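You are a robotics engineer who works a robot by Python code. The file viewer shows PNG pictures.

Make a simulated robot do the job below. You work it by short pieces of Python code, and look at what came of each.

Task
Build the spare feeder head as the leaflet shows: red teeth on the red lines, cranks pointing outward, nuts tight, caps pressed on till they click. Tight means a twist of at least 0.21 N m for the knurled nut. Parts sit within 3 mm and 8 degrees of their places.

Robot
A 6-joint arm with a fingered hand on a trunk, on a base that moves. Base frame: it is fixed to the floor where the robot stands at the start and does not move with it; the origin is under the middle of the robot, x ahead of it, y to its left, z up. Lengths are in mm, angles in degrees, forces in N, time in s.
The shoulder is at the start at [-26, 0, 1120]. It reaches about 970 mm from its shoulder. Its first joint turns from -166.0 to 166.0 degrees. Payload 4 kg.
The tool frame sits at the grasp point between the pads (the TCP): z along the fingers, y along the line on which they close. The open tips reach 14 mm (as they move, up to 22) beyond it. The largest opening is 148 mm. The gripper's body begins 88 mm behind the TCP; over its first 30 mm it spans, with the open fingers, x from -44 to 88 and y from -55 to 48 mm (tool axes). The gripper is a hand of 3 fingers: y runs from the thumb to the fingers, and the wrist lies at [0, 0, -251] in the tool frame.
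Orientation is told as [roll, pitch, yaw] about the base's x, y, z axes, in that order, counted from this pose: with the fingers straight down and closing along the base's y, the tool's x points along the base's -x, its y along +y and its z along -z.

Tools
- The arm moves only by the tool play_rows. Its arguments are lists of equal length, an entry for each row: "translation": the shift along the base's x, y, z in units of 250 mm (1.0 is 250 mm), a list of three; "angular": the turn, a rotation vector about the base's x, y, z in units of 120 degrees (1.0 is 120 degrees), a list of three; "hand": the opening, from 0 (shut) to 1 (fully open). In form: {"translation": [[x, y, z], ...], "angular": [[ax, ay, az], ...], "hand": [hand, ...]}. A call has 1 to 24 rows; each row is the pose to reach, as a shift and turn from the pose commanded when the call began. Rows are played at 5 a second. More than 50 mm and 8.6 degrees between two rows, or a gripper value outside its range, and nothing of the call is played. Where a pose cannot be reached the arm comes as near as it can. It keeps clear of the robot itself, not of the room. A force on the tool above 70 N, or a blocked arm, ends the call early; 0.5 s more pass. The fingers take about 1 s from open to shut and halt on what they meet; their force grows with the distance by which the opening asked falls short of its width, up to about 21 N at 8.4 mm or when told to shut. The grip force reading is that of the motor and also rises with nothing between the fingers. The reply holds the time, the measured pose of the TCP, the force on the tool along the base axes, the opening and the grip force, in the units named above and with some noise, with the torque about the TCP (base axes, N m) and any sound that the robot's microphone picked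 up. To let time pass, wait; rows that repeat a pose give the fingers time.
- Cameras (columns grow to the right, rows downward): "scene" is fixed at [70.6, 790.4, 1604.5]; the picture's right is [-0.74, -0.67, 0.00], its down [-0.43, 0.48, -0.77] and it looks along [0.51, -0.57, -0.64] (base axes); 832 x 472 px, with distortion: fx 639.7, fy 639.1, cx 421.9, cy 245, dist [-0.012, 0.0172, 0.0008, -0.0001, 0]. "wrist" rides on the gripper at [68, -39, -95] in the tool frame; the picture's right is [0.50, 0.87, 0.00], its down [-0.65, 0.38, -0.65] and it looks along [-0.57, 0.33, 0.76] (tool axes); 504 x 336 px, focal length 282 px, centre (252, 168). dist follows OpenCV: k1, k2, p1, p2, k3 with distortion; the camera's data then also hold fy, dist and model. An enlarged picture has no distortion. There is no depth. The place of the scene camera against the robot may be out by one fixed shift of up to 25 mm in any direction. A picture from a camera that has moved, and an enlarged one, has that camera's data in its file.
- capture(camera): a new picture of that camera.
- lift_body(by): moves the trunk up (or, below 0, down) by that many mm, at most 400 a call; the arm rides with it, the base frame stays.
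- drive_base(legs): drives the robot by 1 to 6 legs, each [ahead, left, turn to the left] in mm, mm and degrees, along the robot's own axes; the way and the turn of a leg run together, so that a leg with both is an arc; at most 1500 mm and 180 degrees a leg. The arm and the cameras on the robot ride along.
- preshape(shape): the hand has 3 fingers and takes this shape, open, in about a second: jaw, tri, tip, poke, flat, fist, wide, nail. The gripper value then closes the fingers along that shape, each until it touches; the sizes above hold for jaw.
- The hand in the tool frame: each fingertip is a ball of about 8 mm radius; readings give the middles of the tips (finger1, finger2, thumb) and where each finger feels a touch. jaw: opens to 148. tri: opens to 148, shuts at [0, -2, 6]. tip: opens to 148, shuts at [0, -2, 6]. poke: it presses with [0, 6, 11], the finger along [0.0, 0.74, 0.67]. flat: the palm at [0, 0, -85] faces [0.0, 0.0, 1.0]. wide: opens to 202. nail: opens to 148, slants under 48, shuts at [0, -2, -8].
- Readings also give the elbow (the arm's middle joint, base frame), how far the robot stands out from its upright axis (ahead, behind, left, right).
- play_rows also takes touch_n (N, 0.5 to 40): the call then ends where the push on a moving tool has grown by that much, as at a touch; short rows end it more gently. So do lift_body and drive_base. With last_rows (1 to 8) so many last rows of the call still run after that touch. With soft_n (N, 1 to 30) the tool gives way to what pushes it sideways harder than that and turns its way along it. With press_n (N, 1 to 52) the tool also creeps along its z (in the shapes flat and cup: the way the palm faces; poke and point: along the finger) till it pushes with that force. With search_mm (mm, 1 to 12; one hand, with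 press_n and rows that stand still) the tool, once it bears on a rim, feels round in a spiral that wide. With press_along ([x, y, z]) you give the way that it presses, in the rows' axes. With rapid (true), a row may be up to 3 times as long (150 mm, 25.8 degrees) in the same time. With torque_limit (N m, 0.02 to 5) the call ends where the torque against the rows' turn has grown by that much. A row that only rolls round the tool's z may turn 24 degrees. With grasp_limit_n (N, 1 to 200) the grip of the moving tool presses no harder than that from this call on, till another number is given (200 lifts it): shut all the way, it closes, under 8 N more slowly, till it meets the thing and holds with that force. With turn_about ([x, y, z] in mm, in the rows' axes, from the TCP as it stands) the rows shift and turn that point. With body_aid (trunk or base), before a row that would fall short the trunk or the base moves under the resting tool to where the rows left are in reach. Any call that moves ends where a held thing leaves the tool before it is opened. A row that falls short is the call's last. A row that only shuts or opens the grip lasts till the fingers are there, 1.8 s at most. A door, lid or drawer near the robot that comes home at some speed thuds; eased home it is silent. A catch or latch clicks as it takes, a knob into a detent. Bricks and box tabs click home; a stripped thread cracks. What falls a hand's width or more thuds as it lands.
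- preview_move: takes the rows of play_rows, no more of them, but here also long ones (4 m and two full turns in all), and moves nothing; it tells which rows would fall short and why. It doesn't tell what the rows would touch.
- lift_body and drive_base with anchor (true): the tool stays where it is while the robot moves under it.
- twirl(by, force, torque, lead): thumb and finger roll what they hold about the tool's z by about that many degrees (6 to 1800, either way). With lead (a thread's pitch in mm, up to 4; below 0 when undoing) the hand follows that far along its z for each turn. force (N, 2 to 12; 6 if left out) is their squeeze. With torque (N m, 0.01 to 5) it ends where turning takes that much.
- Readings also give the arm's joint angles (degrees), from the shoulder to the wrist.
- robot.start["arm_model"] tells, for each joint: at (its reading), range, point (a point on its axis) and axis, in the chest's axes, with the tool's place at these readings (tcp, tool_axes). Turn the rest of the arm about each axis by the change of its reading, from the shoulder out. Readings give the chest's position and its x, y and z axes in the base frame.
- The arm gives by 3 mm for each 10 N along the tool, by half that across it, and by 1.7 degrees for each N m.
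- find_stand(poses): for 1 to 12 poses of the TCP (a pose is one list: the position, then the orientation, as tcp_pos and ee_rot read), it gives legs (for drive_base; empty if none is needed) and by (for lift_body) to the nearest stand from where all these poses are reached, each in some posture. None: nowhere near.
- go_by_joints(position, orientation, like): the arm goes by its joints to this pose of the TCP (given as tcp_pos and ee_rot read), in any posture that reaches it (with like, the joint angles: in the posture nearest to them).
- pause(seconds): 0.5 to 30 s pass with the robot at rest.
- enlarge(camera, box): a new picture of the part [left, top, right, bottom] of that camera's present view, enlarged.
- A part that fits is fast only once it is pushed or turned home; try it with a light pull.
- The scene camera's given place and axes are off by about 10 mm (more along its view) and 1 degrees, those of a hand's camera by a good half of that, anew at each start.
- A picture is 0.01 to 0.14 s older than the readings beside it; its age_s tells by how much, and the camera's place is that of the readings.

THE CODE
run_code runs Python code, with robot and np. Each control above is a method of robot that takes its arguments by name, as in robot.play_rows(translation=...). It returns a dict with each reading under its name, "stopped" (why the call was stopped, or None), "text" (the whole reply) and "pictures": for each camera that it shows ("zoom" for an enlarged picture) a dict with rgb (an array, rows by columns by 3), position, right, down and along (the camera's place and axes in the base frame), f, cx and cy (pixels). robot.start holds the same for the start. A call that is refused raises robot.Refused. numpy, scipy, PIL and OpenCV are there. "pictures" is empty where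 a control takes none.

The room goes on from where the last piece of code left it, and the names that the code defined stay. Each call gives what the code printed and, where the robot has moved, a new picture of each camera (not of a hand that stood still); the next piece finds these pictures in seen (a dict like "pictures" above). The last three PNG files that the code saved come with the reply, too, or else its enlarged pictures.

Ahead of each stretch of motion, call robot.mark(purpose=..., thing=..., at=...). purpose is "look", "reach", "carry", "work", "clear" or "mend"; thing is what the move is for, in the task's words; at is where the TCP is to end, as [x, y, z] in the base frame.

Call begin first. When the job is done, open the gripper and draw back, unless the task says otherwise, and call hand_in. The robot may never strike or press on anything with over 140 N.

Request:
begin()

```text
The code runs in /workdir/runs/start0.
time_s: 0.0
tcp_pos: [346.6, -219.8, 1176.9]
ee_rot: [-0.1, 0.0, 0.1]
contact_force: [0.3, -0.6, 0.0]
wrist_torque: [-0.03, 0.01, -0.02]
width: 147.7
grasp_force: 0.0
shape: jaw
fingertips: [[71.1, 40.8, 5.9], [-70.1, 40.7, 5.9], [-0.5, -81.6, 5.7]]
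joint angles: [34.1, 1.4, 0.0, 97.8, 4.6, 74.3, -125.1]
elbow: [64.2, -25.4, 1487.9]
trunk travel left (down, up): [-270.0, 47.0]
robot x, y, heading: [1.6, 1.2, 0.2]
stands out: [429.0, 282.0, 352.0, 312.0]
chest position: [-54.9, 0.4, 1124.8]
chest axes: [[0.9905, 0.0, -0.1376], [0.0, 1.0, 0.0], [0.1376, 0.0, 0.9905]]
at 0 s; pictures: scene, wrist
```

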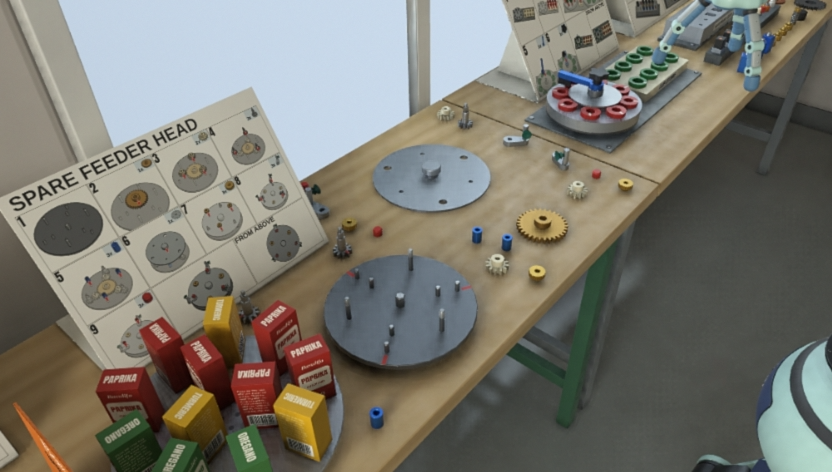

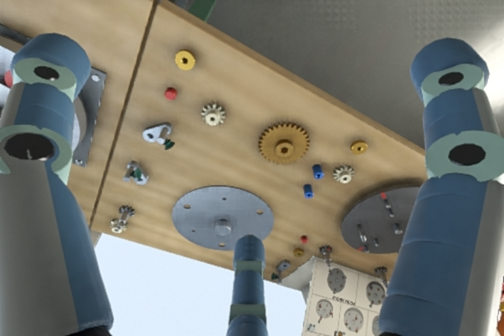

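```python
from PIL import Image
print(robot.start.keys())
for k,v in robot.start.items():
    if k!='pictures': print(k, v)
for c,p in robot.start['pictures'].items():
    print(c,{k:v for k,v in p.items() if k!='rgb'})
def zoom(cam,box,name):
    r=robot.enlarge(camera=cam,box=box)
    p=r['pictures']['zoom']
    Image.fromarray(p['rgb']).save(name+'.png')
    print(name,p['rgb'].shape,{k:v for k,v in p.items() if k!='rgb'})
    return p
z=zoom('scene',[0,80,340,380],'leaf')
z=zoom('scene',[10,160,175,290],'leaf1')
z=zoom('scene',[150,100,310,220],'leaf2')
```

```text
dict_keys(['stopped', 'text', 'time_s', 'tcp_pos', 'ee_rot', 'contact_force', 'wrist_torque', 'width', 'grasp_force', 'shape', 'fingertips', 'joint angles', 'elbow', 'trunk travel left (down, up)', 'robot x, y, heading', 'stands out', 'chest position', 'chest axes', 'pictures', 'arm_model'])
stopped None
text time_s: 0.0
tcp_pos: [346.6, -219.8, 1176.9]
ee_rot: [-0.1, 0.0, 0.1]
contact_force: [0.3, -0.6, 0.0]
wrist_torque: [-0.03, 0.01, -0.02]
width: 147.7
grasp_force: 0.0
shape: jaw
fingertips: [[71.1, 40.8, 5.9], [-70.1, 40.7, 5.9], [-0.5, -81.6, 5.7]]
joint angles: [34.1, 1.4, 0.0, 97.8, 4.6, 74.3, -125.1]
elbow: [64.2, -25.4, 1487.9]
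trunk travel left (down, up): [-270.0, 47.0]
robot x, y, heading: [1.6, 1.2, 0.2]
stands out: [429.0, 282.0, 352.0, 312.0]
chest position: [-54.9, 0.4, 1124.8]
chest axes: [[0.9905, 0.0, -0.1376], [0.0, 1.0, 0.0], [0.1376, 0.0, 0.9905]]
time_s 0.0
tcp_pos [346.6, -219.8, 1176.9]
ee_rot [-0.1, 0.0, 0.1]
contact_force [0.3, -0.6, 0.0]
wrist_torque [-0.03, 0.01, -0.02]
width 147.7
grasp_force 0.0
shape jaw
fingertips [[71.1, 40.8, 5.9], [-70.1, 40.7, 5.9], [-0.5, -81.6, 5.7]]
joint angles [34.1, 1.4, 0.0, 97.8, 4.6, 74.3, -125.1]
elbow [64.2, -25.4, 1487.9]
trunk travel left (down, up) [-270.0, 47.0]
robot x, y, heading [1.6, 1.2, 0.2]
stands out [429.0, 282.0, 352.0, 312.0]
chest position [-54.9, 0.4, 1124.8]
chest axes [[0.9905, 0.0, -0.1376], [0.0, 1.0, 0.0], [0.1376, 0.0, 0.9905]]
arm_model {'at': [34.09, 1.4, 0.0, 97.76, 4.62, 74.29, -125.09], 'range': [[-164.0, 164.0], [-84.0, 118.0], [0.0, 0.0], [2.0, 147.0], [-164.0, 164.0], [-115.0, 115.0], [-172.0, 172.0]], 'point': [[30.0, 0.0, -167.5], [30.0, 0.0, 0.0], [32.3, -1.5, 112.3], [69.1, -26.4, 373.4], [164.5, -91.0, 393.3], [356.6, -221.1, 355.9], [366.3, -221.1, 286.5]], 'axis': [[0.0, 0.0, -1.0], [0.5605, 0.8282, 0.0], [0.0, 0.0, 0.0], [0.5605, 0.8282, 0.0], [0.8176, -0.5533, -0.1592], [0.5693, 0.8183, 0.0795], [0.1383, 0.0, -0.9904]], 'slides': [False, False, False, False, False, False, False], 'tcp': [391.3, -221.0, 107.6], 'tool_axes': [[-0.9904, -0.0001, -0.1383], [-0.0001, 1.0, 0.0], [0.1383, 0.0, -0.9904]]}
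scene {'position': array([  70.6,  790.4, 1604.5]), 'right': array([-0.7425, -0.6699,  0.    ]), 'down': array([-0.4312,  0.4779, -0.7653]), 'along': array([ 0.5126, -0.5682, -0.6437]), 'f': 639.7, 'cx': 421.9, 'cy': 245.0, 'fy': 639.1, 'dist': array([-0.012 ,  0.0172,  0.0008, -0.0001,  0.    ]), 'model': 'radial', 'age_s': 0.062}
wrist {'position': array([ 280.6, -259.1, 1271.5]), 'right': array([-0.5009,  0.8655, -0.0013]), 'down': array([0.6543, 0.3797, 0.654 ]), 'along': array([ 0.5665,  0.3267, -0.7564]), 'f': 281.9, 'cx': 252.0, 'cy': 168.0, 'age_s': 0.041}
leaf (474, 832, 3) {'position': array([  70.6,  790.4, 1604.5]), 'right': array([-0.7425, -0.6699,  0.    ]), 'down': array([-0.4312,  0.4779, -0.7653]), 'along': array([ 0.5126, -0.5682, -0.6437]), 'f': 1006.8, 'cx': 682.3, 'cy': 260.8, 'age_s': 0.062}
leaf1 (474, 832, 3) {'position': array([  70.6,  790.4, 1604.5]), 'right': array([-0.7425, -0.6699,  0.    ]), 'down': array([-0.4312,  0.4779, -0.7653]), 'along': array([ 0.5126, -0.5682, -0.6437]), 'f': 2321.8, 'cx': 1573.5, 'cy': 310.1, 'age_s': 0.062}
leaf2 (474, 832, 3) {'position': array([  70.6,  790.4, 1604.5]), 'right': array([-0.7425, -0.6699,  0.    ]), 'down': array([-0.4312,  0.4779, -0.7653]), 'along': array([ 0.5126, -0.5682, -0.6437]), 'f': 2512.8, 'cx': 1171.0, 'cy': 571.7, 'age_s': 0.062}
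at 0 s; pictures: leaf.png, leaf1.png, leaf2.png
```

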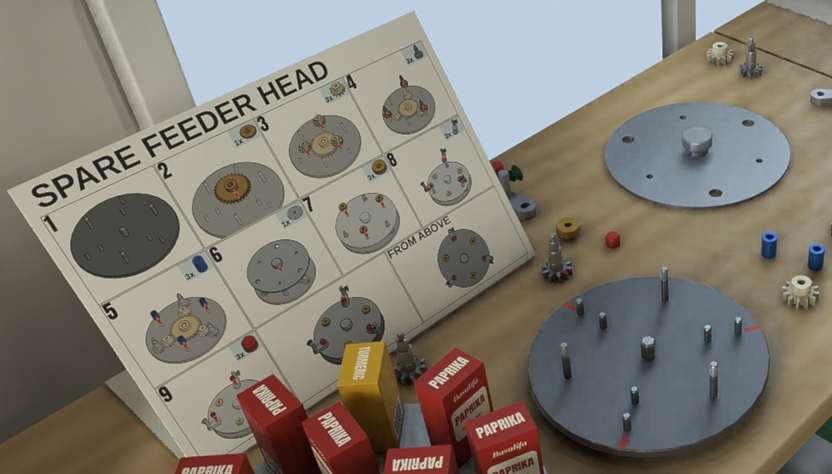

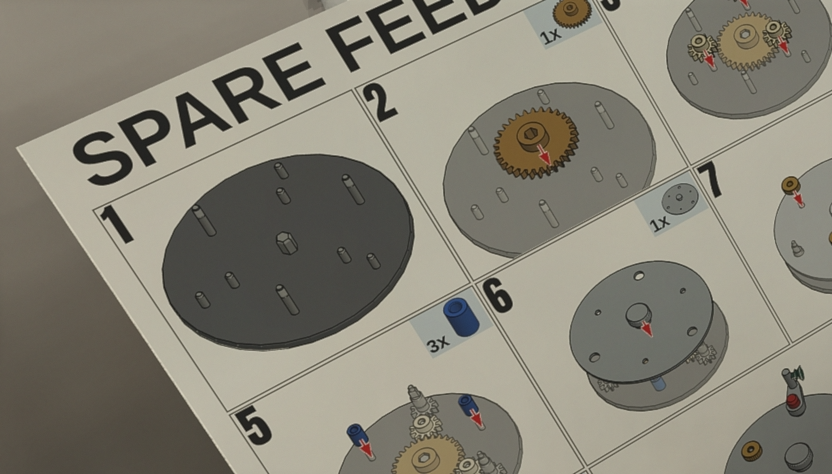

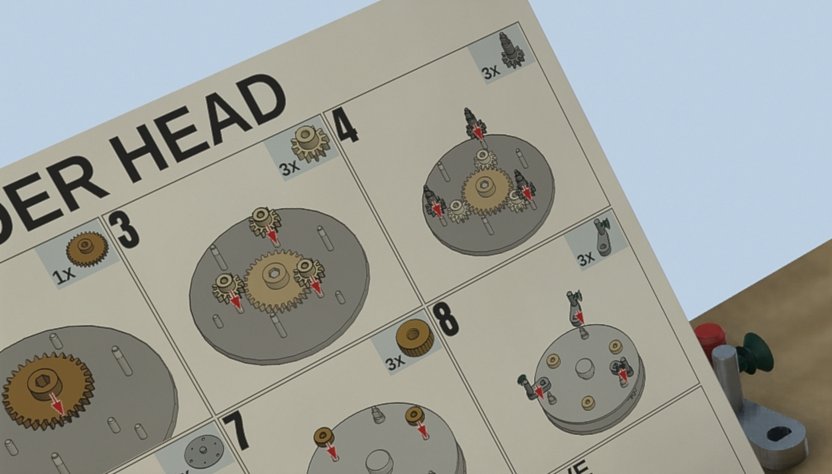

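```python
z=zoom('scene',[160,140,240,200],'a')
z=zoom('scene',[210,110,290,175],'b')
z=zoom('scene',[70,240,150,320],'c')
```

```text
a (474, 832, 3) {'position': array([  70.6,  790.4, 1604.5]), 'right': array([-0.7425, -0.6699,  0.    ]), 'down': array([-0.4312,  0.4779, -0.7653]), 'along': array([ 0.5126, -0.5682, -0.6437]), 'f': 5025.7, 'cx': 2161.9, 'cy': 827.9, 'age_s': 0.062}
b (474, 832, 3) {'position': array([  70.6,  790.4, 1604.5]), 'right': array([-0.7425, -0.6699,  0.    ]), 'down': array([-0.4312,  0.4779, -0.7653]), 'along': array([ 0.5126, -0.5682, -0.6437]), 'f': 4640.6, 'cx': 1664.6, 'cy': 982.2, 'age_s': 0.062}
c (474, 832, 3) {'position': array([  70.6,  790.4, 1604.5]), 'right': array([-0.7425, -0.6699,  0.    ]), 'down': array([-0.4312,  0.4779, -0.7653]), 'along': array([ 0.5126, -0.5682, -0.6437]), 'f': 3777.1, 'cx': 2260.3, 'cy': 30.5, 'age_s': 0.062}
at 0 s; pictures: a.png, b.png, c.png
```

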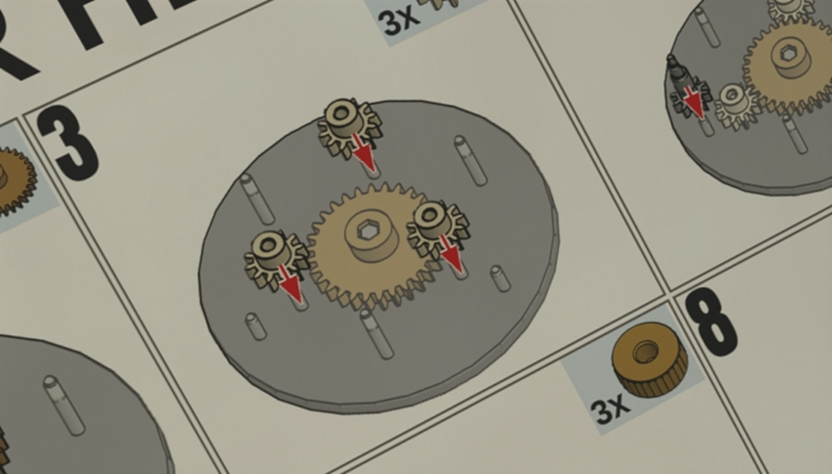

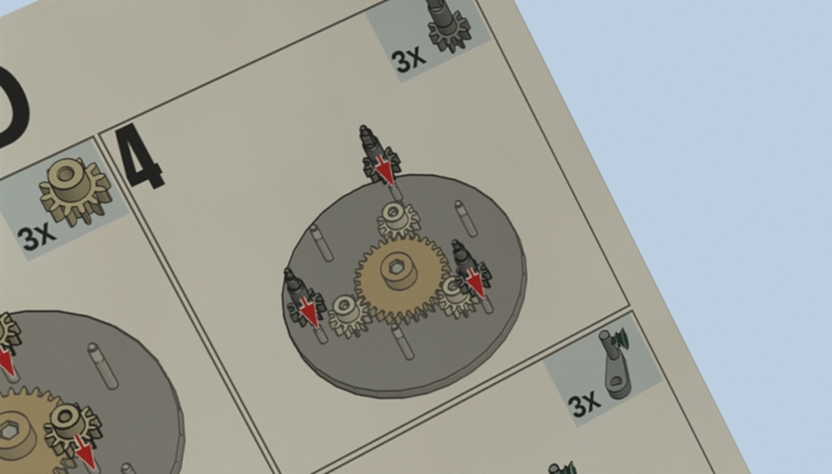

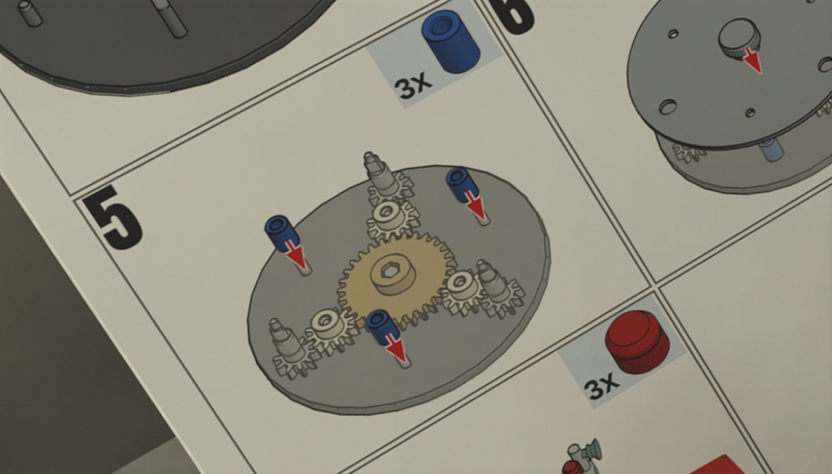

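```python
z=zoom('scene',[190,170,320,245],'a')
z=zoom('scene',[180,215,320,310],'b')
z=zoom('scene',[90,270,230,365],'c')
```

```text
a (474, 832, 3) {'position': array([  70.6,  790.4, 1604.5]), 'right': array([-0.7425, -0.6699,  0.    ]), 'down': array([-0.4312,  0.4779, -0.7653]), 'along': array([ 0.5126, -0.5682, -0.6437]), 'f': 4023.8, 'cx': 1466.7, 'cy': 473.5, 'age_s': 0.062}
b (474, 832, 3) {'position': array([  70.6,  790.4, 1604.5]), 'right': array([-0.7425, -0.6699,  0.    ]), 'down': array([-0.4312,  0.4779, -0.7653]), 'along': array([ 0.5126, -0.5682, -0.6437]), 'f': 3181.8, 'cx': 1271.7, 'cy': 150.1, 'age_s': 0.062}
c (474, 832, 3) {'position': array([  70.6,  790.4, 1604.5]), 'right': array([-0.7425, -0.6699,  0.    ]), 'down': array([-0.4312,  0.4779, -0.7653]), 'along': array([ 0.5126, -0.5682, -0.6437]), 'f': 3181.8, 'cx': 1720.4, 'cy': -124.1, 'age_s': 0.062}
at 0 s; pictures: a.png, b.png, c.png
```

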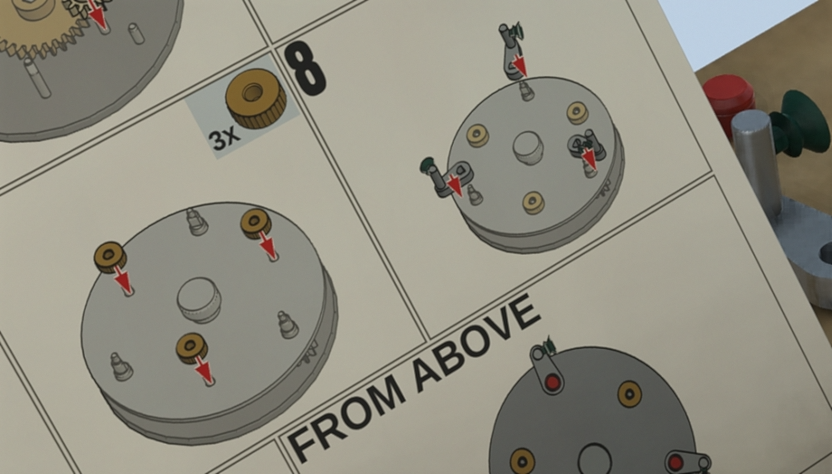

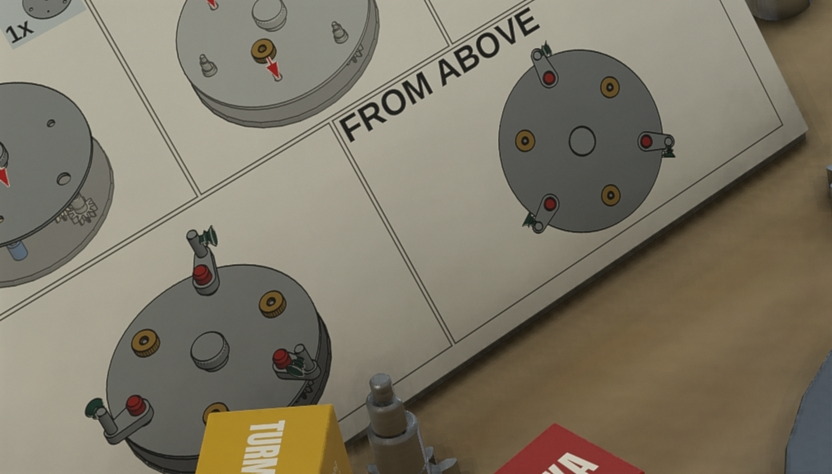

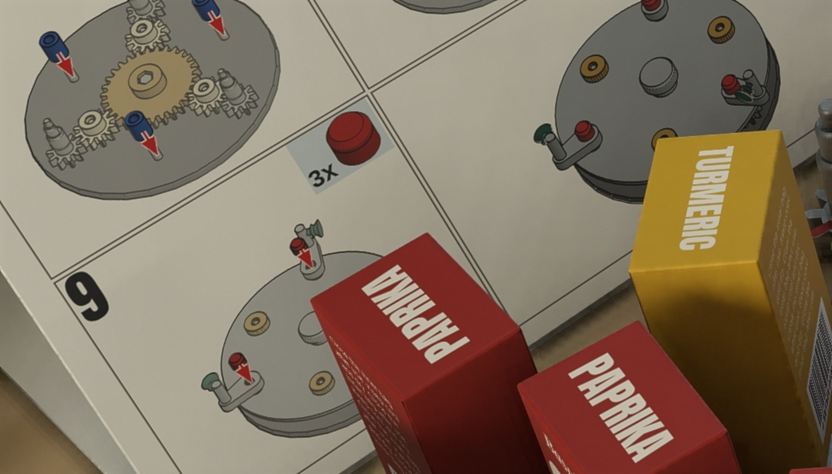

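```python
z=zoom('scene',[300,235,500,375],'a')
z=zoom('scene',[455,195,595,295],'b')
z=zoom('scene',[495,110,645,210],'c')
```

```text
a (474, 832, 3) {'position': array([  70.6,  790.4, 1604.5]), 'right': array([-0.7425, -0.6699,  0.    ]), 'down': array([-0.4312,  0.4779, -0.7653]), 'along': array([ 0.5126, -0.5682, -0.6437]), 'f': 2161.5, 'cx': 490.0, 'cy': 33.7, 'age_s': 0.062}
b (474, 832, 3) {'position': array([  70.6,  790.4, 1604.5]), 'right': array([-0.7425, -0.6699,  0.    ]), 'down': array([-0.4312,  0.4779, -0.7653]), 'along': array([ 0.5126, -0.5682, -0.6437]), 'f': 3025.4, 'cx': -72.1, 'cy': 236.9, 'age_s': 0.062}
c (474, 832, 3) {'position': array([  70.6,  790.4, 1604.5]), 'right': array([-0.7425, -0.6699,  0.    ]), 'down': array([-0.4312,  0.4779, -0.7653]), 'along': array([ 0.5126, -0.5682, -0.6437]), 'f': 3015.4, 'cx': -283.3, 'cy': 638.5, 'age_s': 0.062}
at 0 s; pictures: a.png, b.png, c.png
```

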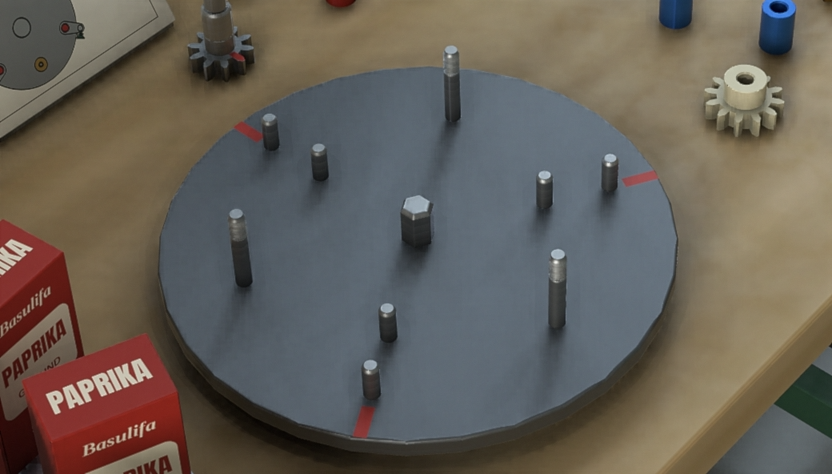

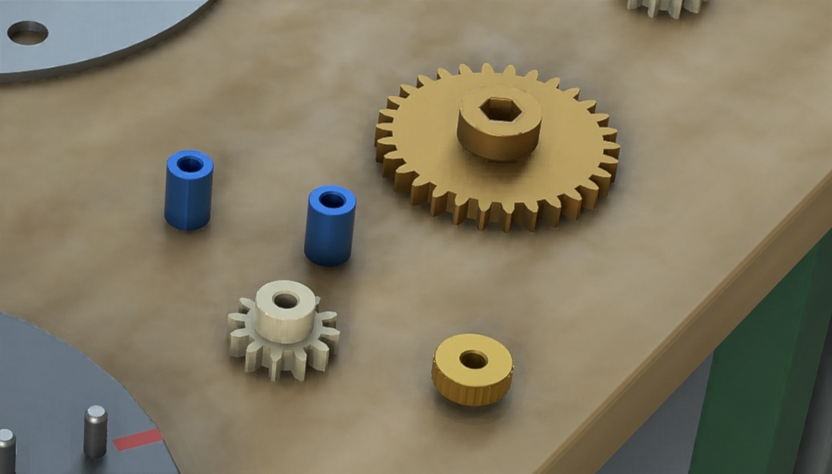

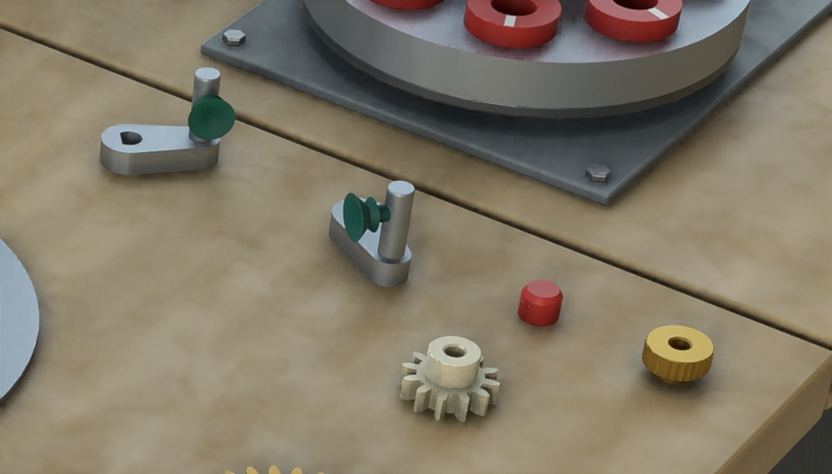

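```python
z=zoom('scene',[280,170,410,270],'a')
z=zoom('scene',[410,90,500,140],'b')
z=zoom('scene',[360,130,505,220],'c')
```

```text
a (474, 832, 3) {'position': array([  70.6,  790.4, 1604.5]), 'right': array([-0.7425, -0.6699,  0.    ]), 'down': array([-0.4312,  0.4779, -0.7653]), 'along': array([ 0.5126, -0.5682, -0.6437]), 'f': 3025.4, 'cx': 779.9, 'cy': 355.2, 'age_s': 0.062}
b (474, 832, 3) {'position': array([  70.6,  790.4, 1604.5]), 'right': array([-0.7425, -0.6699,  0.    ]), 'down': array([-0.4312,  0.4779, -0.7653]), 'along': array([ 0.5126, -0.5682, -0.6437]), 'f': 5905.0, 'cx': 110.0, 'cy': 1438.9, 'age_s': 0.062}
c (474, 832, 3) {'position': array([  70.6,  790.4, 1604.5]), 'right': array([-0.7425, -0.6699,  0.    ]), 'down': array([-0.4312,  0.4779, -0.7653]), 'along': array([ 0.5126, -0.5682, -0.6437]), 'f': 3358.2, 'cx': 360.1, 'cy': 604.8, 'age_s': 0.062}
at 0 s; pictures: a.png, b.png, c.png
```

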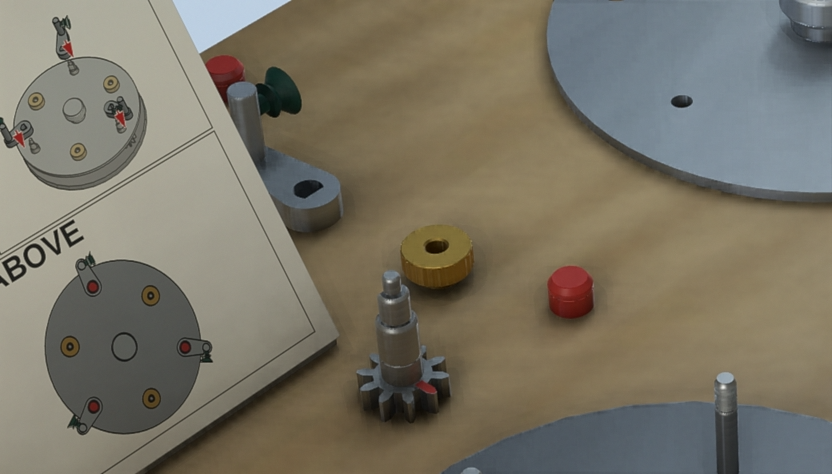

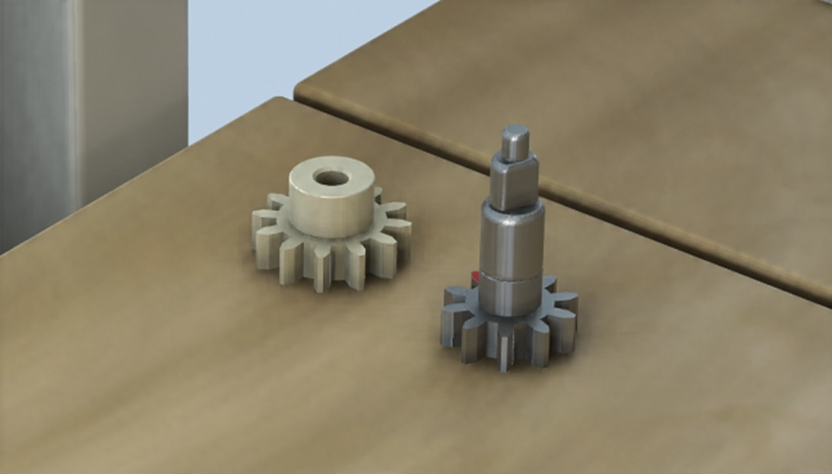

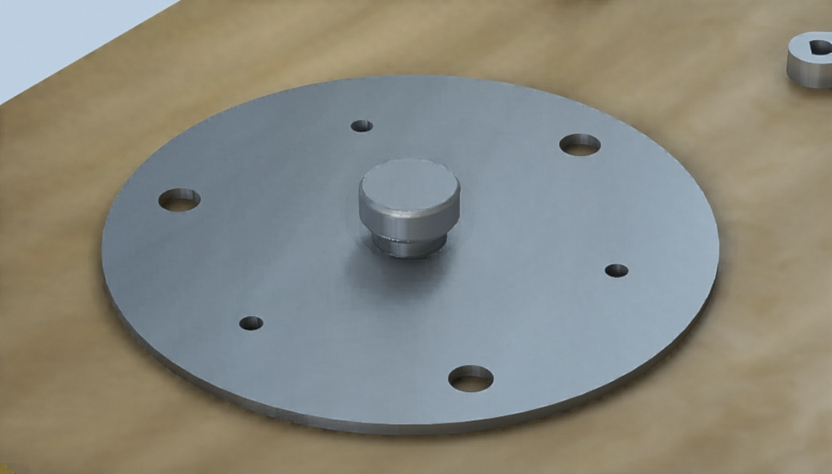

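```python
z=zoom('wrist',[100,30,260,250],'a')
z=zoom('wrist',[240,110,420,240],'b')
z=zoom('wrist',[250,190,420,310],'c')
```

```text
a (336, 504, 3) {'position': array([ 280.6, -259.1, 1271.5]), 'right': array([-0.5009,  0.8655, -0.0013]), 'down': array([0.6543, 0.3797, 0.654 ]), 'along': array([ 0.5665,  0.3267, -0.7564]), 'f': 430.5, 'cx': 362.0, 'cy': 210.8, 'age_s': 0.041}
b (336, 504, 3) {'position': array([ 280.6, -259.1, 1271.5]), 'right': array([-0.5009,  0.8655, -0.0013]), 'down': array([0.6543, 0.3797, 0.654 ]), 'along': array([ 0.5665,  0.3267, -0.7564]), 'f': 728.5, 'cx': 50.4, 'cy': 149.9, 'age_s': 0.041}
c (336, 504, 3) {'position': array([ 280.6, -259.1, 1271.5]), 'right': array([-0.5009,  0.8655, -0.0013]), 'down': array([0.6543, 0.3797, 0.654 ]), 'along': array([ 0.5665,  0.3267, -0.7564]), 'f': 789.2, 'cx': 19.6, 'cy': -61.6, 'age_s': 0.041}
at 0 s; pictures: a.png, b.png, c.png
```

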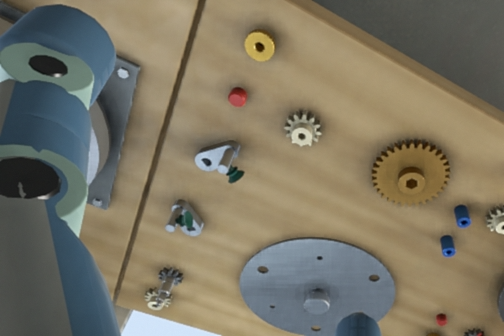

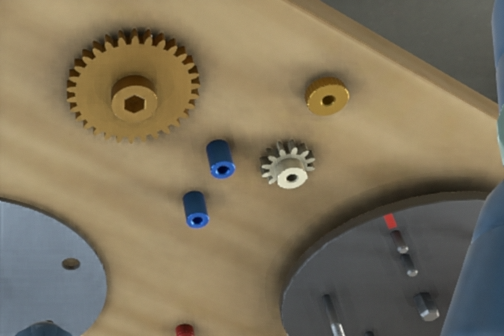

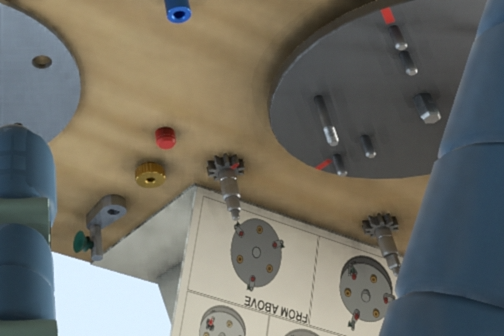

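```python
import cv2, pickle, time
from scipy.spatial.transform import Rotation as Rot
from scipy.optimize import least_squares
np.set_printoptions(precision=2,suppress=True,linewidth=160)
def camR(p):
    R=np.array([p['right'],p['down'],p['along']],float)
    u,s,vt=np.linalg.svd(R); return u@vt
def ray(p,uv):
    d=camR(p).T@np.array([(uv[0]-p['cx'])/p['f'],(uv[1]-p['cy'])/p.get('fy',p['f']),1.0]); return np.array(p['position'],float),d/np.linalg.norm(d)
def proj(p,X):
    X=np.asarray(X,float); c=(X-p['position'])@camR(p).T
    return np.stack([c[...,0]/c[...,2]*p['f']+p['cx'],c[...,1]/c[...,2]*p.get('fy',p['f'])+p['cy']],-1)
def onz(p,uv,z):
    o,d=ray(p,uv); return o+d*(z-o[2])/d[2]
def tri(obs):
    A=np.zeros((3,3));b=np.zeros(3)
    for p,uv in obs:
        o,d=ray(p,uv);M=np.eye(3)-np.outer(d,d);A+=M;b+=M@o
    X=np.linalg.solve(A,b)
    return X,[np.linalg.norm(np.cross(X-ray(p,uv)[0],ray(p,uv)[1])) for p,uv in obs]
def mosaic(cam,box=None,s=6):
    W,H=(832,472) if cam=='scene' else (504,336)
    if box is None: box=[0,0,W,H]
    f0,cx0,cy0=(639.7,421.9,245.0) if cam=='scene' else (281.9,252.,168.)
    tw,th=W/s,H/s
    nx=int(np.ceil((box[2]-box[0])/(tw*0.94))); ny=int(np.ceil((box[3]-box[1])/(th*0.94)))
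    Wo,Ho=int((box[2]-box[0])*s),int((box[3]-box[1])*s)
    F=f0*s; CX=(cx0-box[0])*s; CY=(cy0-box[1])*s
    acc=np.zeros((Ho,Wo,3),np.float32); wt=np.zeros((Ho,Wo),np.float32); pos=[];Rs=[]
    xs=np.linspace(box[0],box[2]-tw,nx) if nx>1 else [np.clip((box[0]+box[2]-tw)/2,0,W-tw)]
    ys=np.linspace(box[1],box[3]-th,ny) if ny>1 else [np.clip((box[1]+box[3]-th)/2,0,H-th)]
    for y in ys:
        for x in xs:
            p=robot.enlarge(camera=cam,box=[float(x),float(y),float(x+tw),float(y+th)])['pictures']['zoom']
            k=F/p['f']; M=np.array([[k,0,CX-k*p['cx']+(k-1)*0.5],[0,k,CY-k*p['cy']+(k-1)*0.5]])
            h,w=p['rgb'].shape[:2]
            m=np.outer(np.minimum(np.arange(h)+1,h-np.arange(h)),np.minimum(np.arange(w)+1,w-np.arange(w))).astype(np.float32)
            im=cv2.warpAffine(p['rgb'].astype(np.float32),M,(Wo,Ho),flags=cv2.INTER_LINEAR,borderMode=cv2.BORDER_REPLICATE); mm=cv2.warpAffine(m,M,(Wo,Ho))
            acc+=im*mm[...,None]; wt+=mm; pos.append(p['position']); Rs.append(camR(p))
    img=(acc/np.maximum(wt,1e-6)[...,None]).clip(0,255).astype(np.uint8)
    R=np.mean(Rs,0)
    return dict(rgb=img,position=np.mean(pos,0),right=R[0],down=R[1],along=R[2],f=F,cx=CX,cy=CY,cam=cam,posstd=np.std(pos,0))
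t=time.time()
S0=mosaic('scene',[200,80,680,450]); print(time.time()-t)
W0=mosaic('wrist',[90,30,440,310]); print(time.time()-t,W0['posstd'])
Image.fromarray(S0['rgb']).save('S0.png');Image.fromarray(W0['rgb']).save('W0.png')
print(S0['rgb'].shape,W0['rgb'].shape)
r=robot.capture(camera='wrist'); print(r['text'])
```

```text
31.095431089401245
44.406599283218384 [0. 0. 0.]
(2220, 2880, 3) (1680, 2100, 3)
taken
at 0 s; pictures: none, as the robot has not moved
```

View /workdir/runs/start0/S0.png

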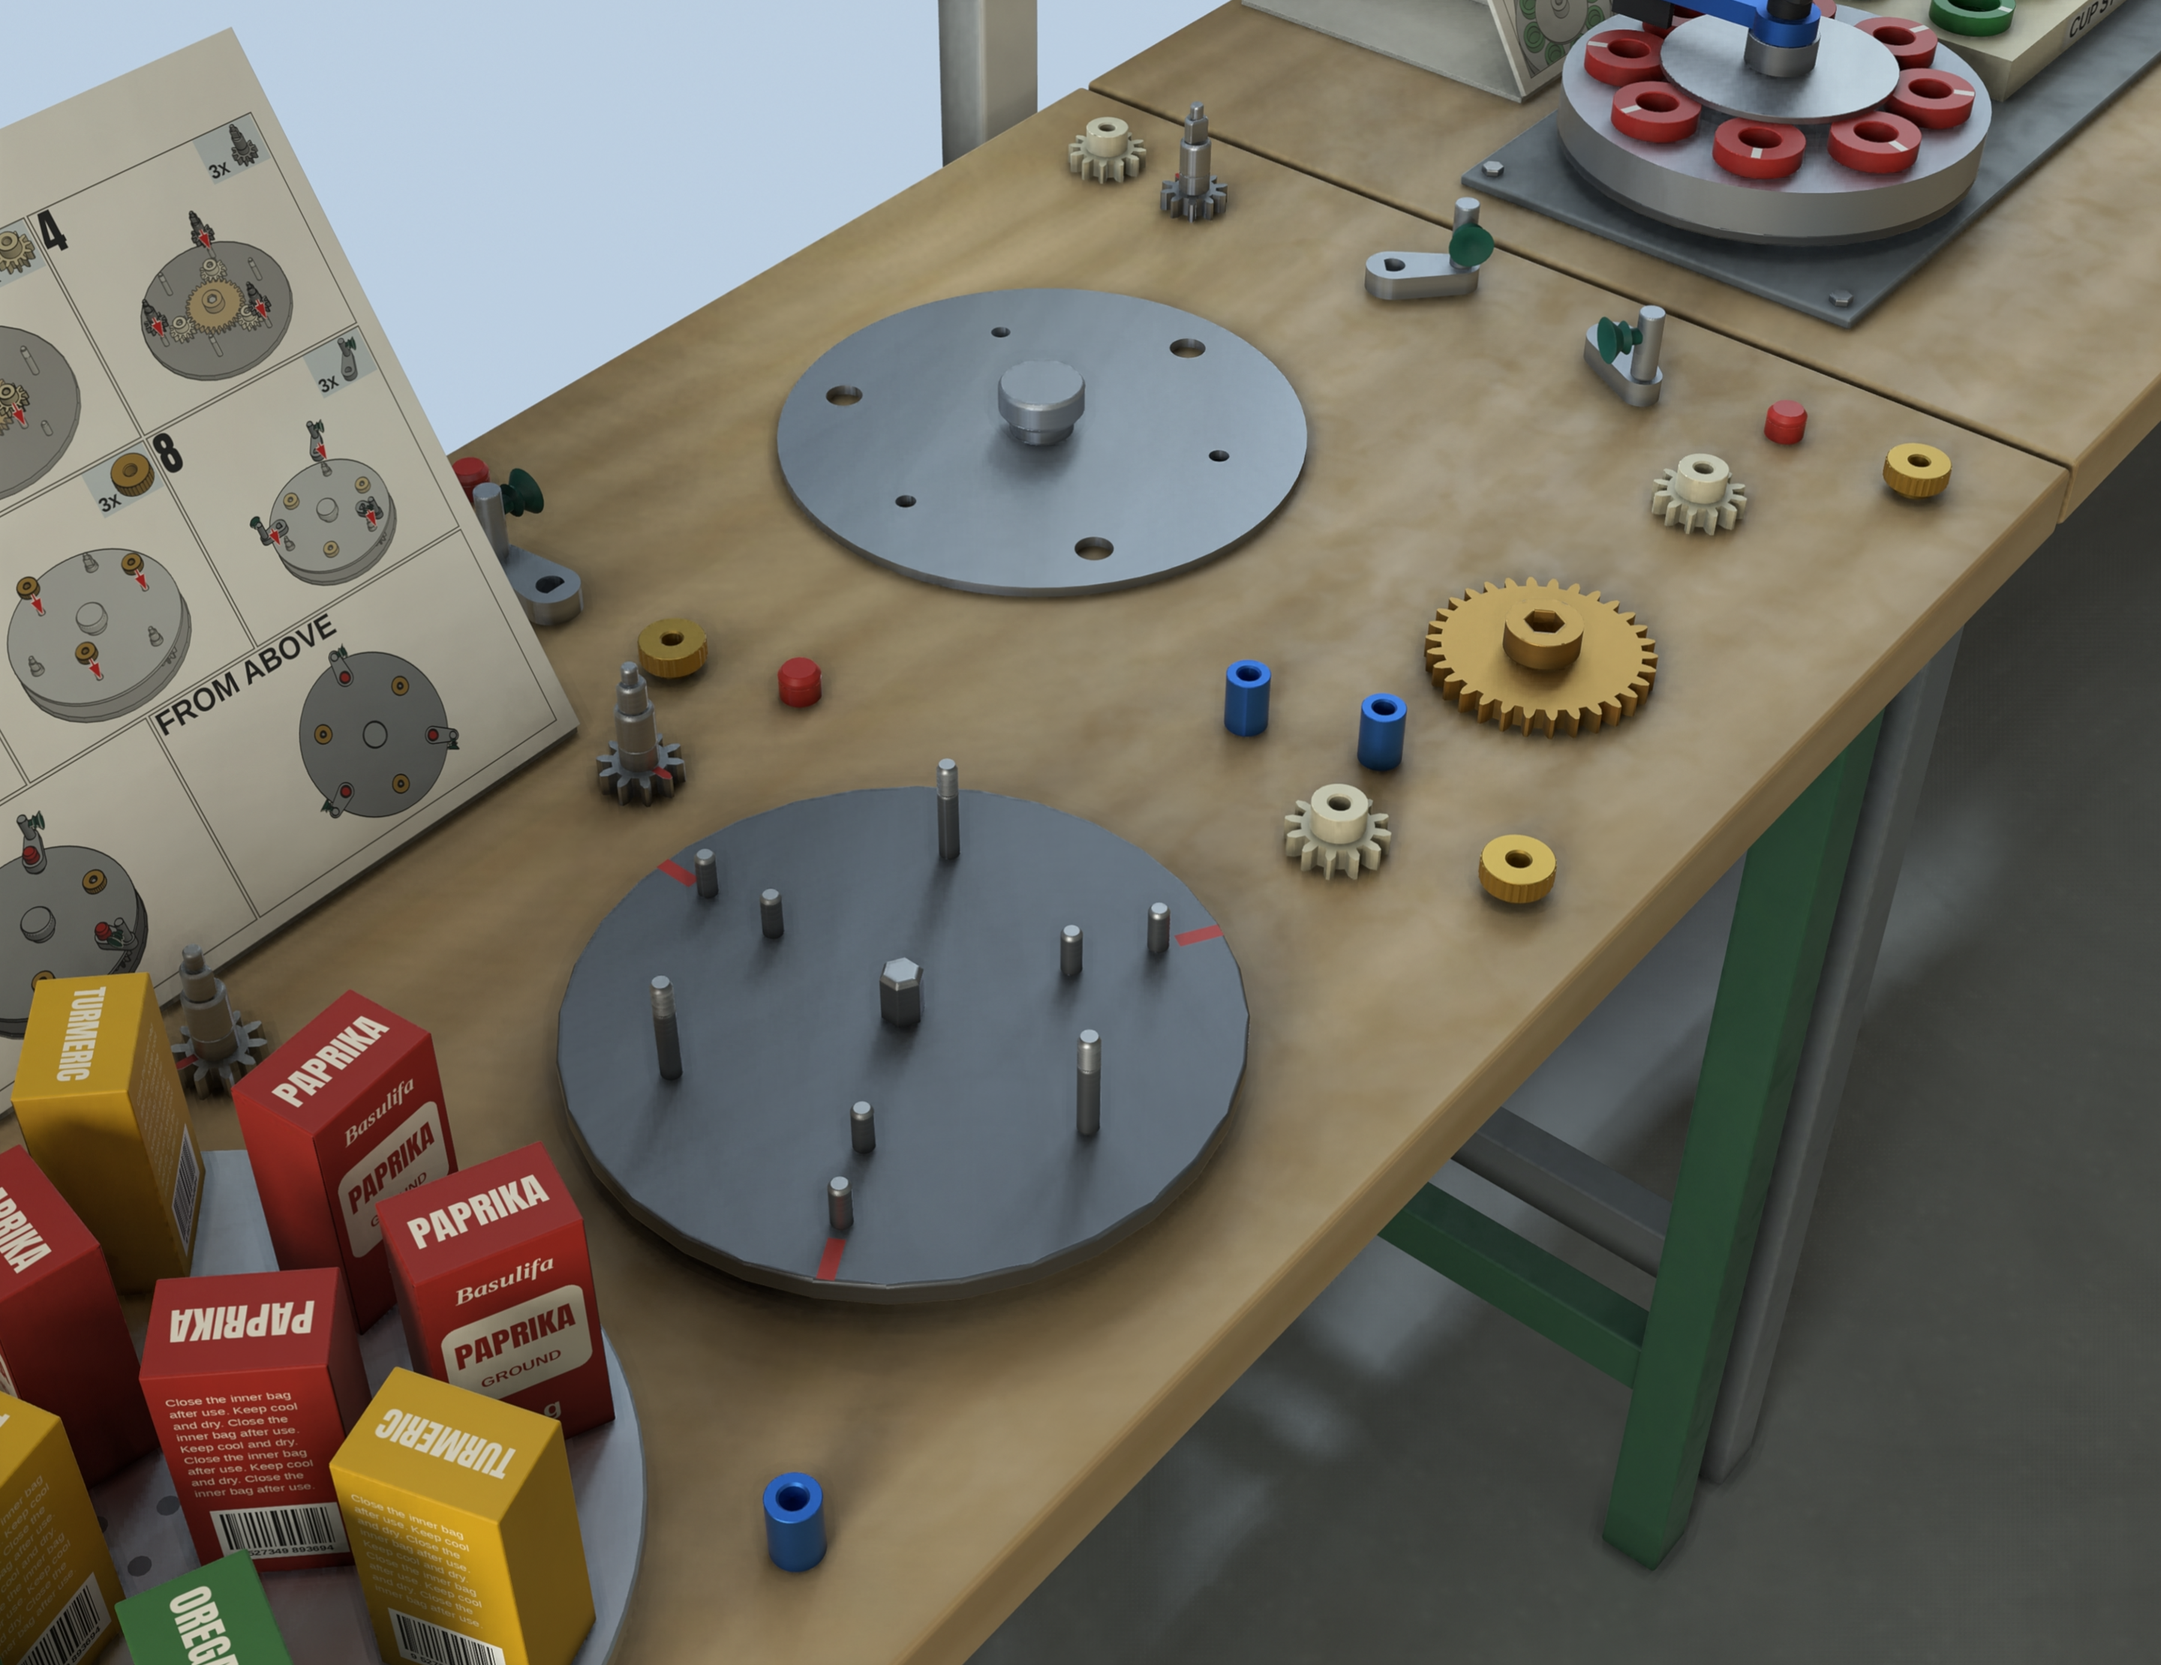

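View /workdir/runs/start0/W0.png

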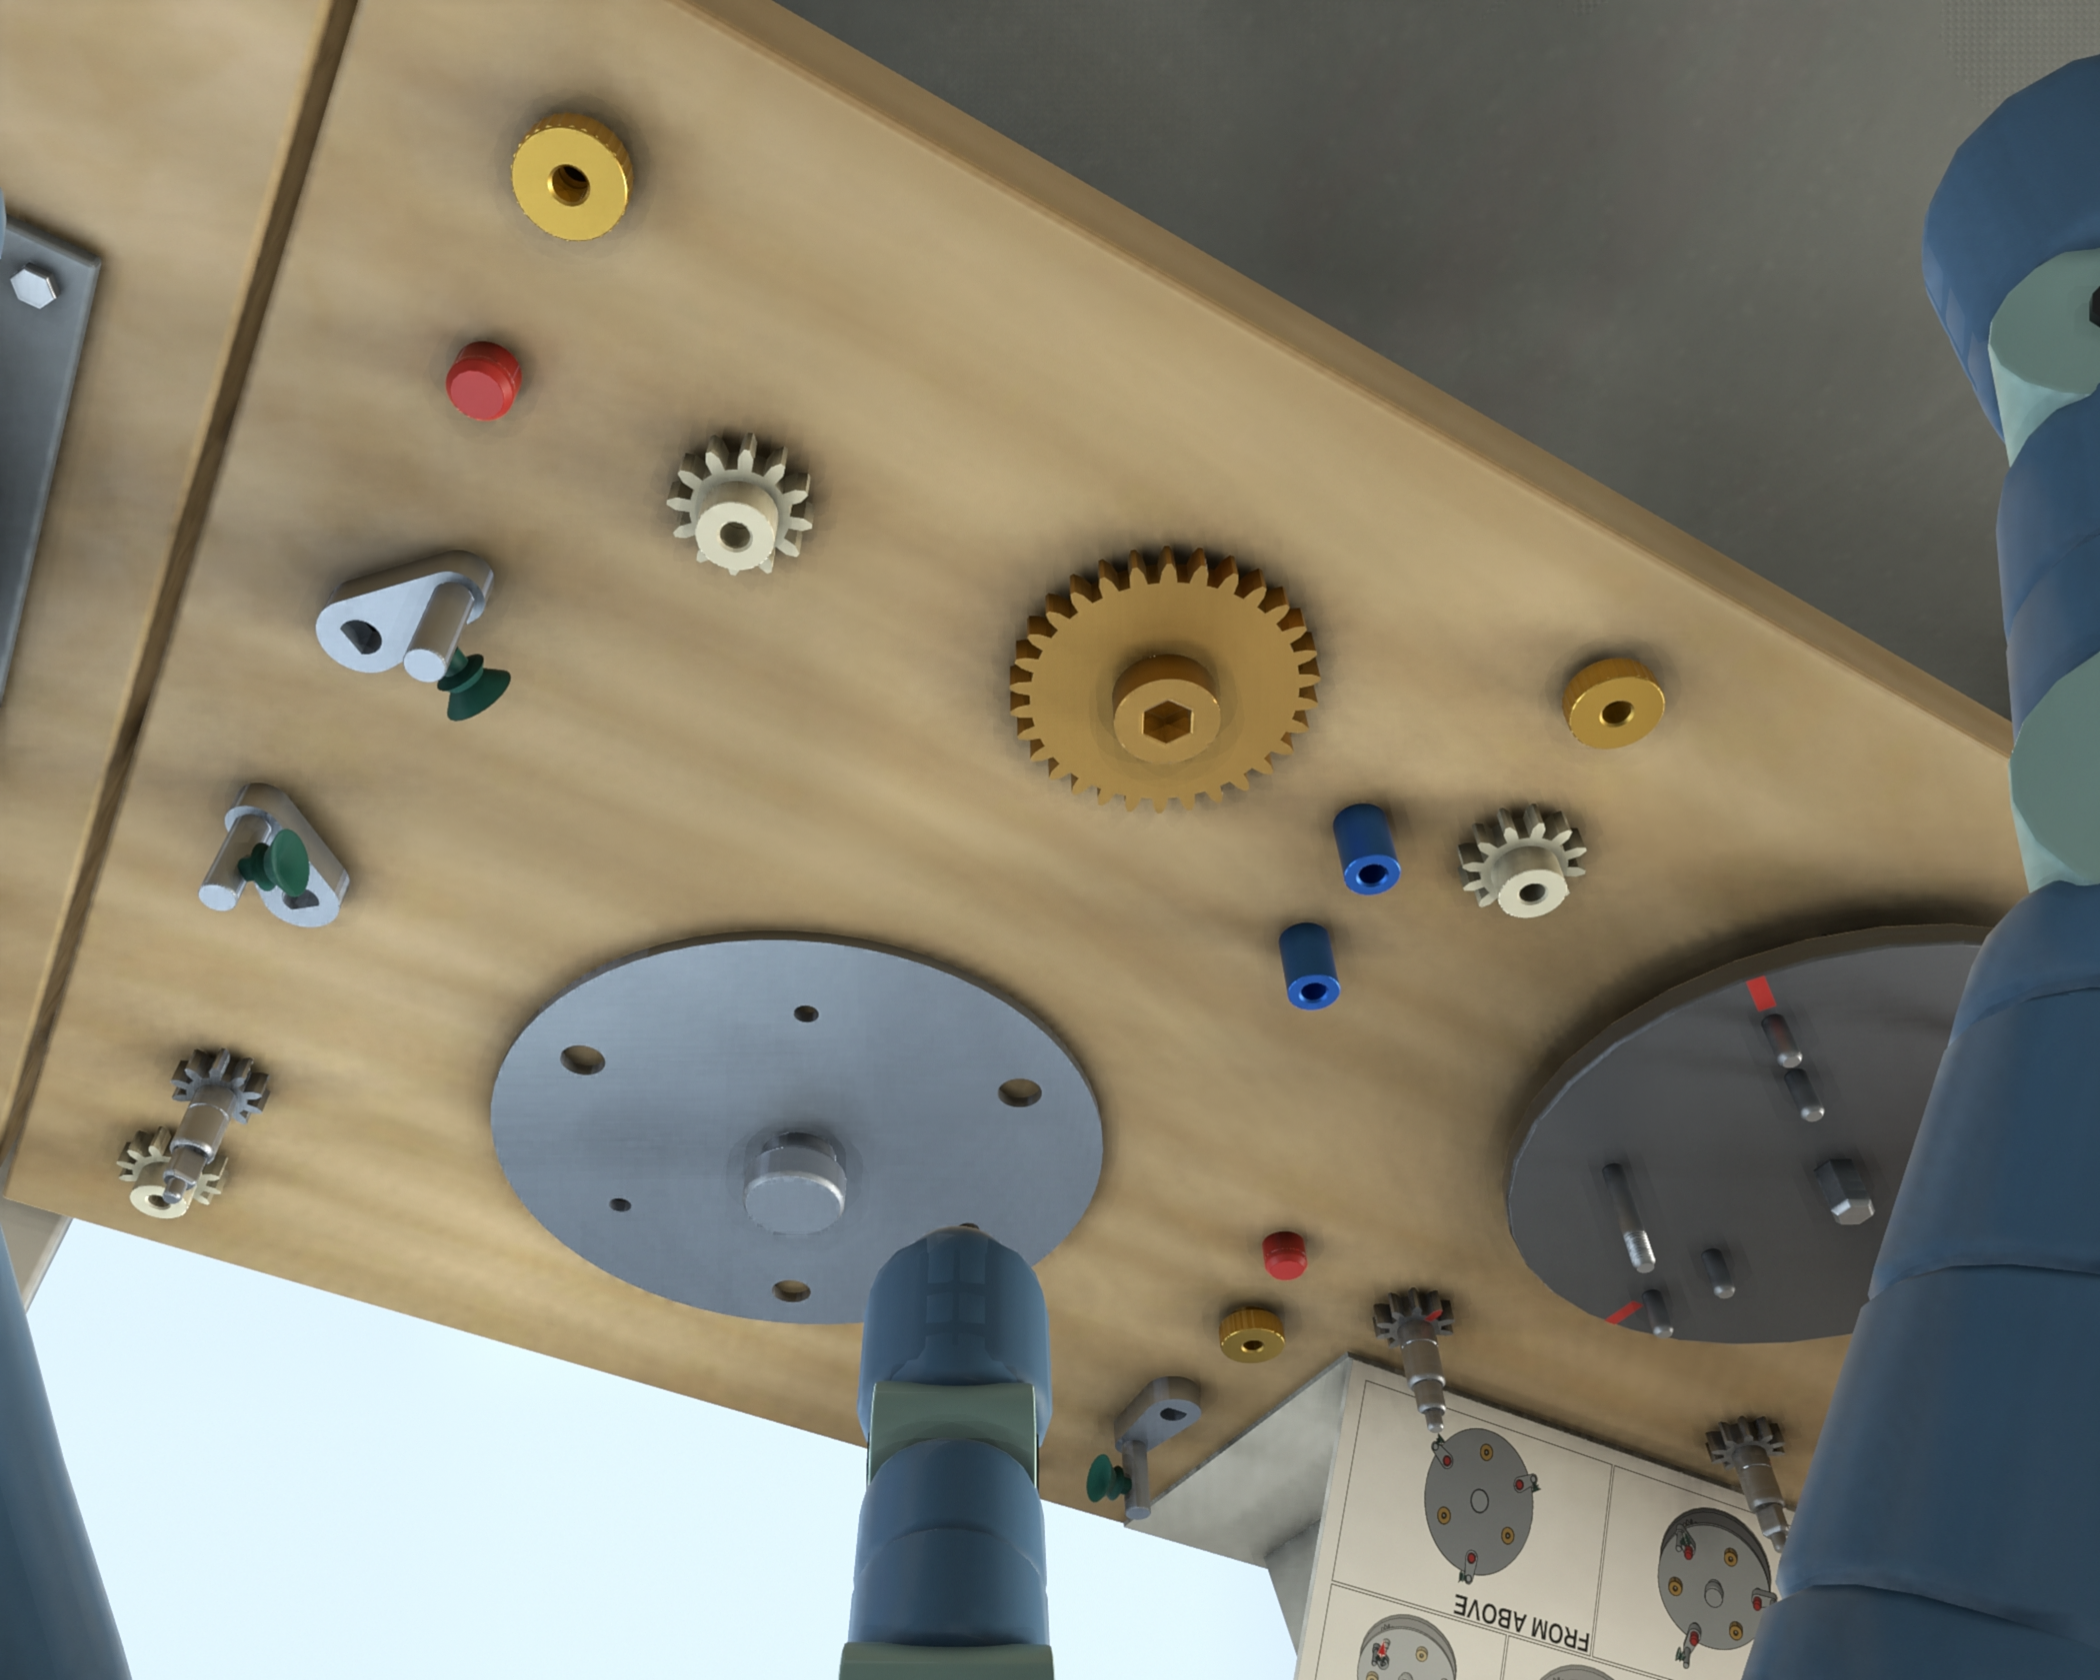

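```python
k=2880/2184
sp={'nutA':(1939,466),'capA':(1806,413),'idlA':(1721,472),'sun':(1560,628),'spA':(1398,715),'spB':(1262,681),'idlB':(1353,812),'nutB':(1535,869),
'crA_pin':(1669,317),'crB_pin':(1483,206),'crB_hole':(1409,267),'spinA':(1210,107),'idlC':(1122,129),'knob':(1052,385),
'H1':(1200,351),'H2':(1105,554),'H3':(853,399),'h1':(1232,461),'h2':(915,507),'h3':(1011,336),
'capB':(808,675),'nutC':(679,645),'spinB':(636,675),'crC_hole':(555,591),'crC_pin':(491,496),'spinC':(193,961),
'P1':(1171,918),'I1':(1083,941),'hex':(910,981),'T1':(957,773),'I2':(778,904),'P2':(712,864),'bolt':(1860,300),
'T2':(667,993),'T3':(1101,1047),'I3':(870,1120),'P3':(848,1196),'spC':(801,1514),'capC':(472,470)}
wp={'nutA':(570,185),'capA':(480,394),'idlA':(736,536),'sun':(1167,722),'spA':(1372,874),'spB':(1314,991),'idlB':(1532,893),'nutB':(1617,712),
'crA_pin':(425,664),'crB_pin':(218,897),'crB_hole':(300,900),'spinA':(173,1196),'idlC':(157,1200),'knob':(794,1203),
'H1':(583,1059),'H2':(1020,1092),'H3':(791,1290),'h1':(806,1013),'h3':(620,1205),
'capB':(1286,1267),'nutC':(1252,1345),'spinB':(1437,1426),'crC_hole':(1173,1414),'crC_pin':(1138,1513),
'P1':(1790,1059),'I1':(1813,1113),'hex':(1853,1212),'T1':(1643,1265),'I2':(1724,1291),'P2':(1663,1331),'bolt':(33,288)}
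sp={n:np.array(v)*k for n,v in sp.items()}
P={}
for n in wp:
    X,e=tri([(S0,sp[n]),(W0,wp[n])]);P[n]=X;print(n,X,np.round(e,1))
```

```text
nutA [ 465.46 -267.52  874.61] [11.3 11.3]
capA [ 531.46 -268.56  870.3 ] [12.5 12.5]
idlA [ 531.96 -194.01  876.69] [11.6 11.6]
sun [524.31 -56.34 875.57] [9.9 9.9]
spA [540.31  34.1  876.64] [9.1 9.1]
spB [593.91  52.52 875.31] [9.2 9.2]
idlB [522.45  87.26 872.32] [8.3 8.3]
nutB [455.87  61.85 867.53] [8.1 8.1]
crA_pin [ 600.85 -254.68  896.81] [12.5 12.5]
crB_pin [ 724.41 -283.38  892.91] [13.3 13.3]
crB_hole [ 748.02 -260.62  860.21] [13.1 13.1]
spinA [ 877.59 -260.53  899.82] [13.3 13.3]
idlC [ 938.74 -265.5   863.9 ] [13.2 13.2]
knob [794.76 -48.14 875.13] [11.7 11.7]
H1 [ 785.14 -144.53  851.45] [12.4 12.4]
H2 [714.25   7.69 852.47] [10.4 10.4]
H3 [883.6   -8.07 848.8 ] [10.9 10.9]
h1 [716.55 -83.3  852.8 ] [11.1 11.1]
h3 [864.35 -96.97 849.33] [11.4 11.4]
capB [745.73 158.16 859.26] [9. 9.]
nutC [799.53 180.19 859.73] [8.5 8.5]
spinB [756.69 238.75 902.32] [7.8 7.8]
crC_hole [870.13 186.92 855.76] [8.3 8.3]
crC_pin [905.35 187.9  888.54] [8.3 8.3]
P1 [523.28 196.53 893.9 ] [7.5 7.5]
I1 [539.26 225.87 893.42] [7.2 7.2]
hex [570.44 281.62 894.37] [6.8 6.8]
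T1 [614.36 210.04 916.98] [7.5 7.5]
I2 [633.99 283.29 891.36] [7. 7.]
P2 [667.3  284.22 890.7 ] [7.1 7.1]
bolt [ 564.04 -376.55  865.92] [13.5 13.5]
at 0 s; pictures: none, as the robot has not moved
```

```python
S0h=mosaic('scene',[630,0,790,110])
Image.fromarray(S0h['rgb']).save('a.png')
W0f=mosaic('wrist',None,s=3)
Image.fromarray(W0f['rgb']).save('b.png')
R0=Rot.from_euler('xyz',[180,0,180],degrees=True).as_matrix() # tool axes (columns) at rpy 0
print(R0)
def toolR(rpy): return Rot.from_euler('xyz',rpy,degrees=True).as_matrix()@R0
st=robot.start
tips=np.array(st['fingertips'])@toolR(st['ee_rot']).T+st['tcp_pos']
print(tips, proj(S0h,tips), proj(W0f,tips))
Rt=toolR(st['ee_rot']); print(Rt.T@(W0['position']-st['tcp_pos']), camR(W0)@Rt)
```

```text
[[-1.  0.  0.]
 [ 0.  1.  0.]
 [ 0.  0. -1.]]
[[ 275.43 -179.13 1170.93]
 [ 416.63 -178.99 1170.93]
 [ 347.24 -301.41 1171.34]] [[793.16 567.39]
 [246.76 400.44]
 [690.61 328.52]] [[1368.76  173.51]
 [ 762.28  757.  ]
 [ 163.35  181.98]]
[ 66.07 -39.35 -94.53] [[ 0.5   0.87 -0.  ]
 [-0.65  0.38 -0.65]
 [-0.57  0.33  0.76]]
at 0 s; pictures: a.png, b.png
```

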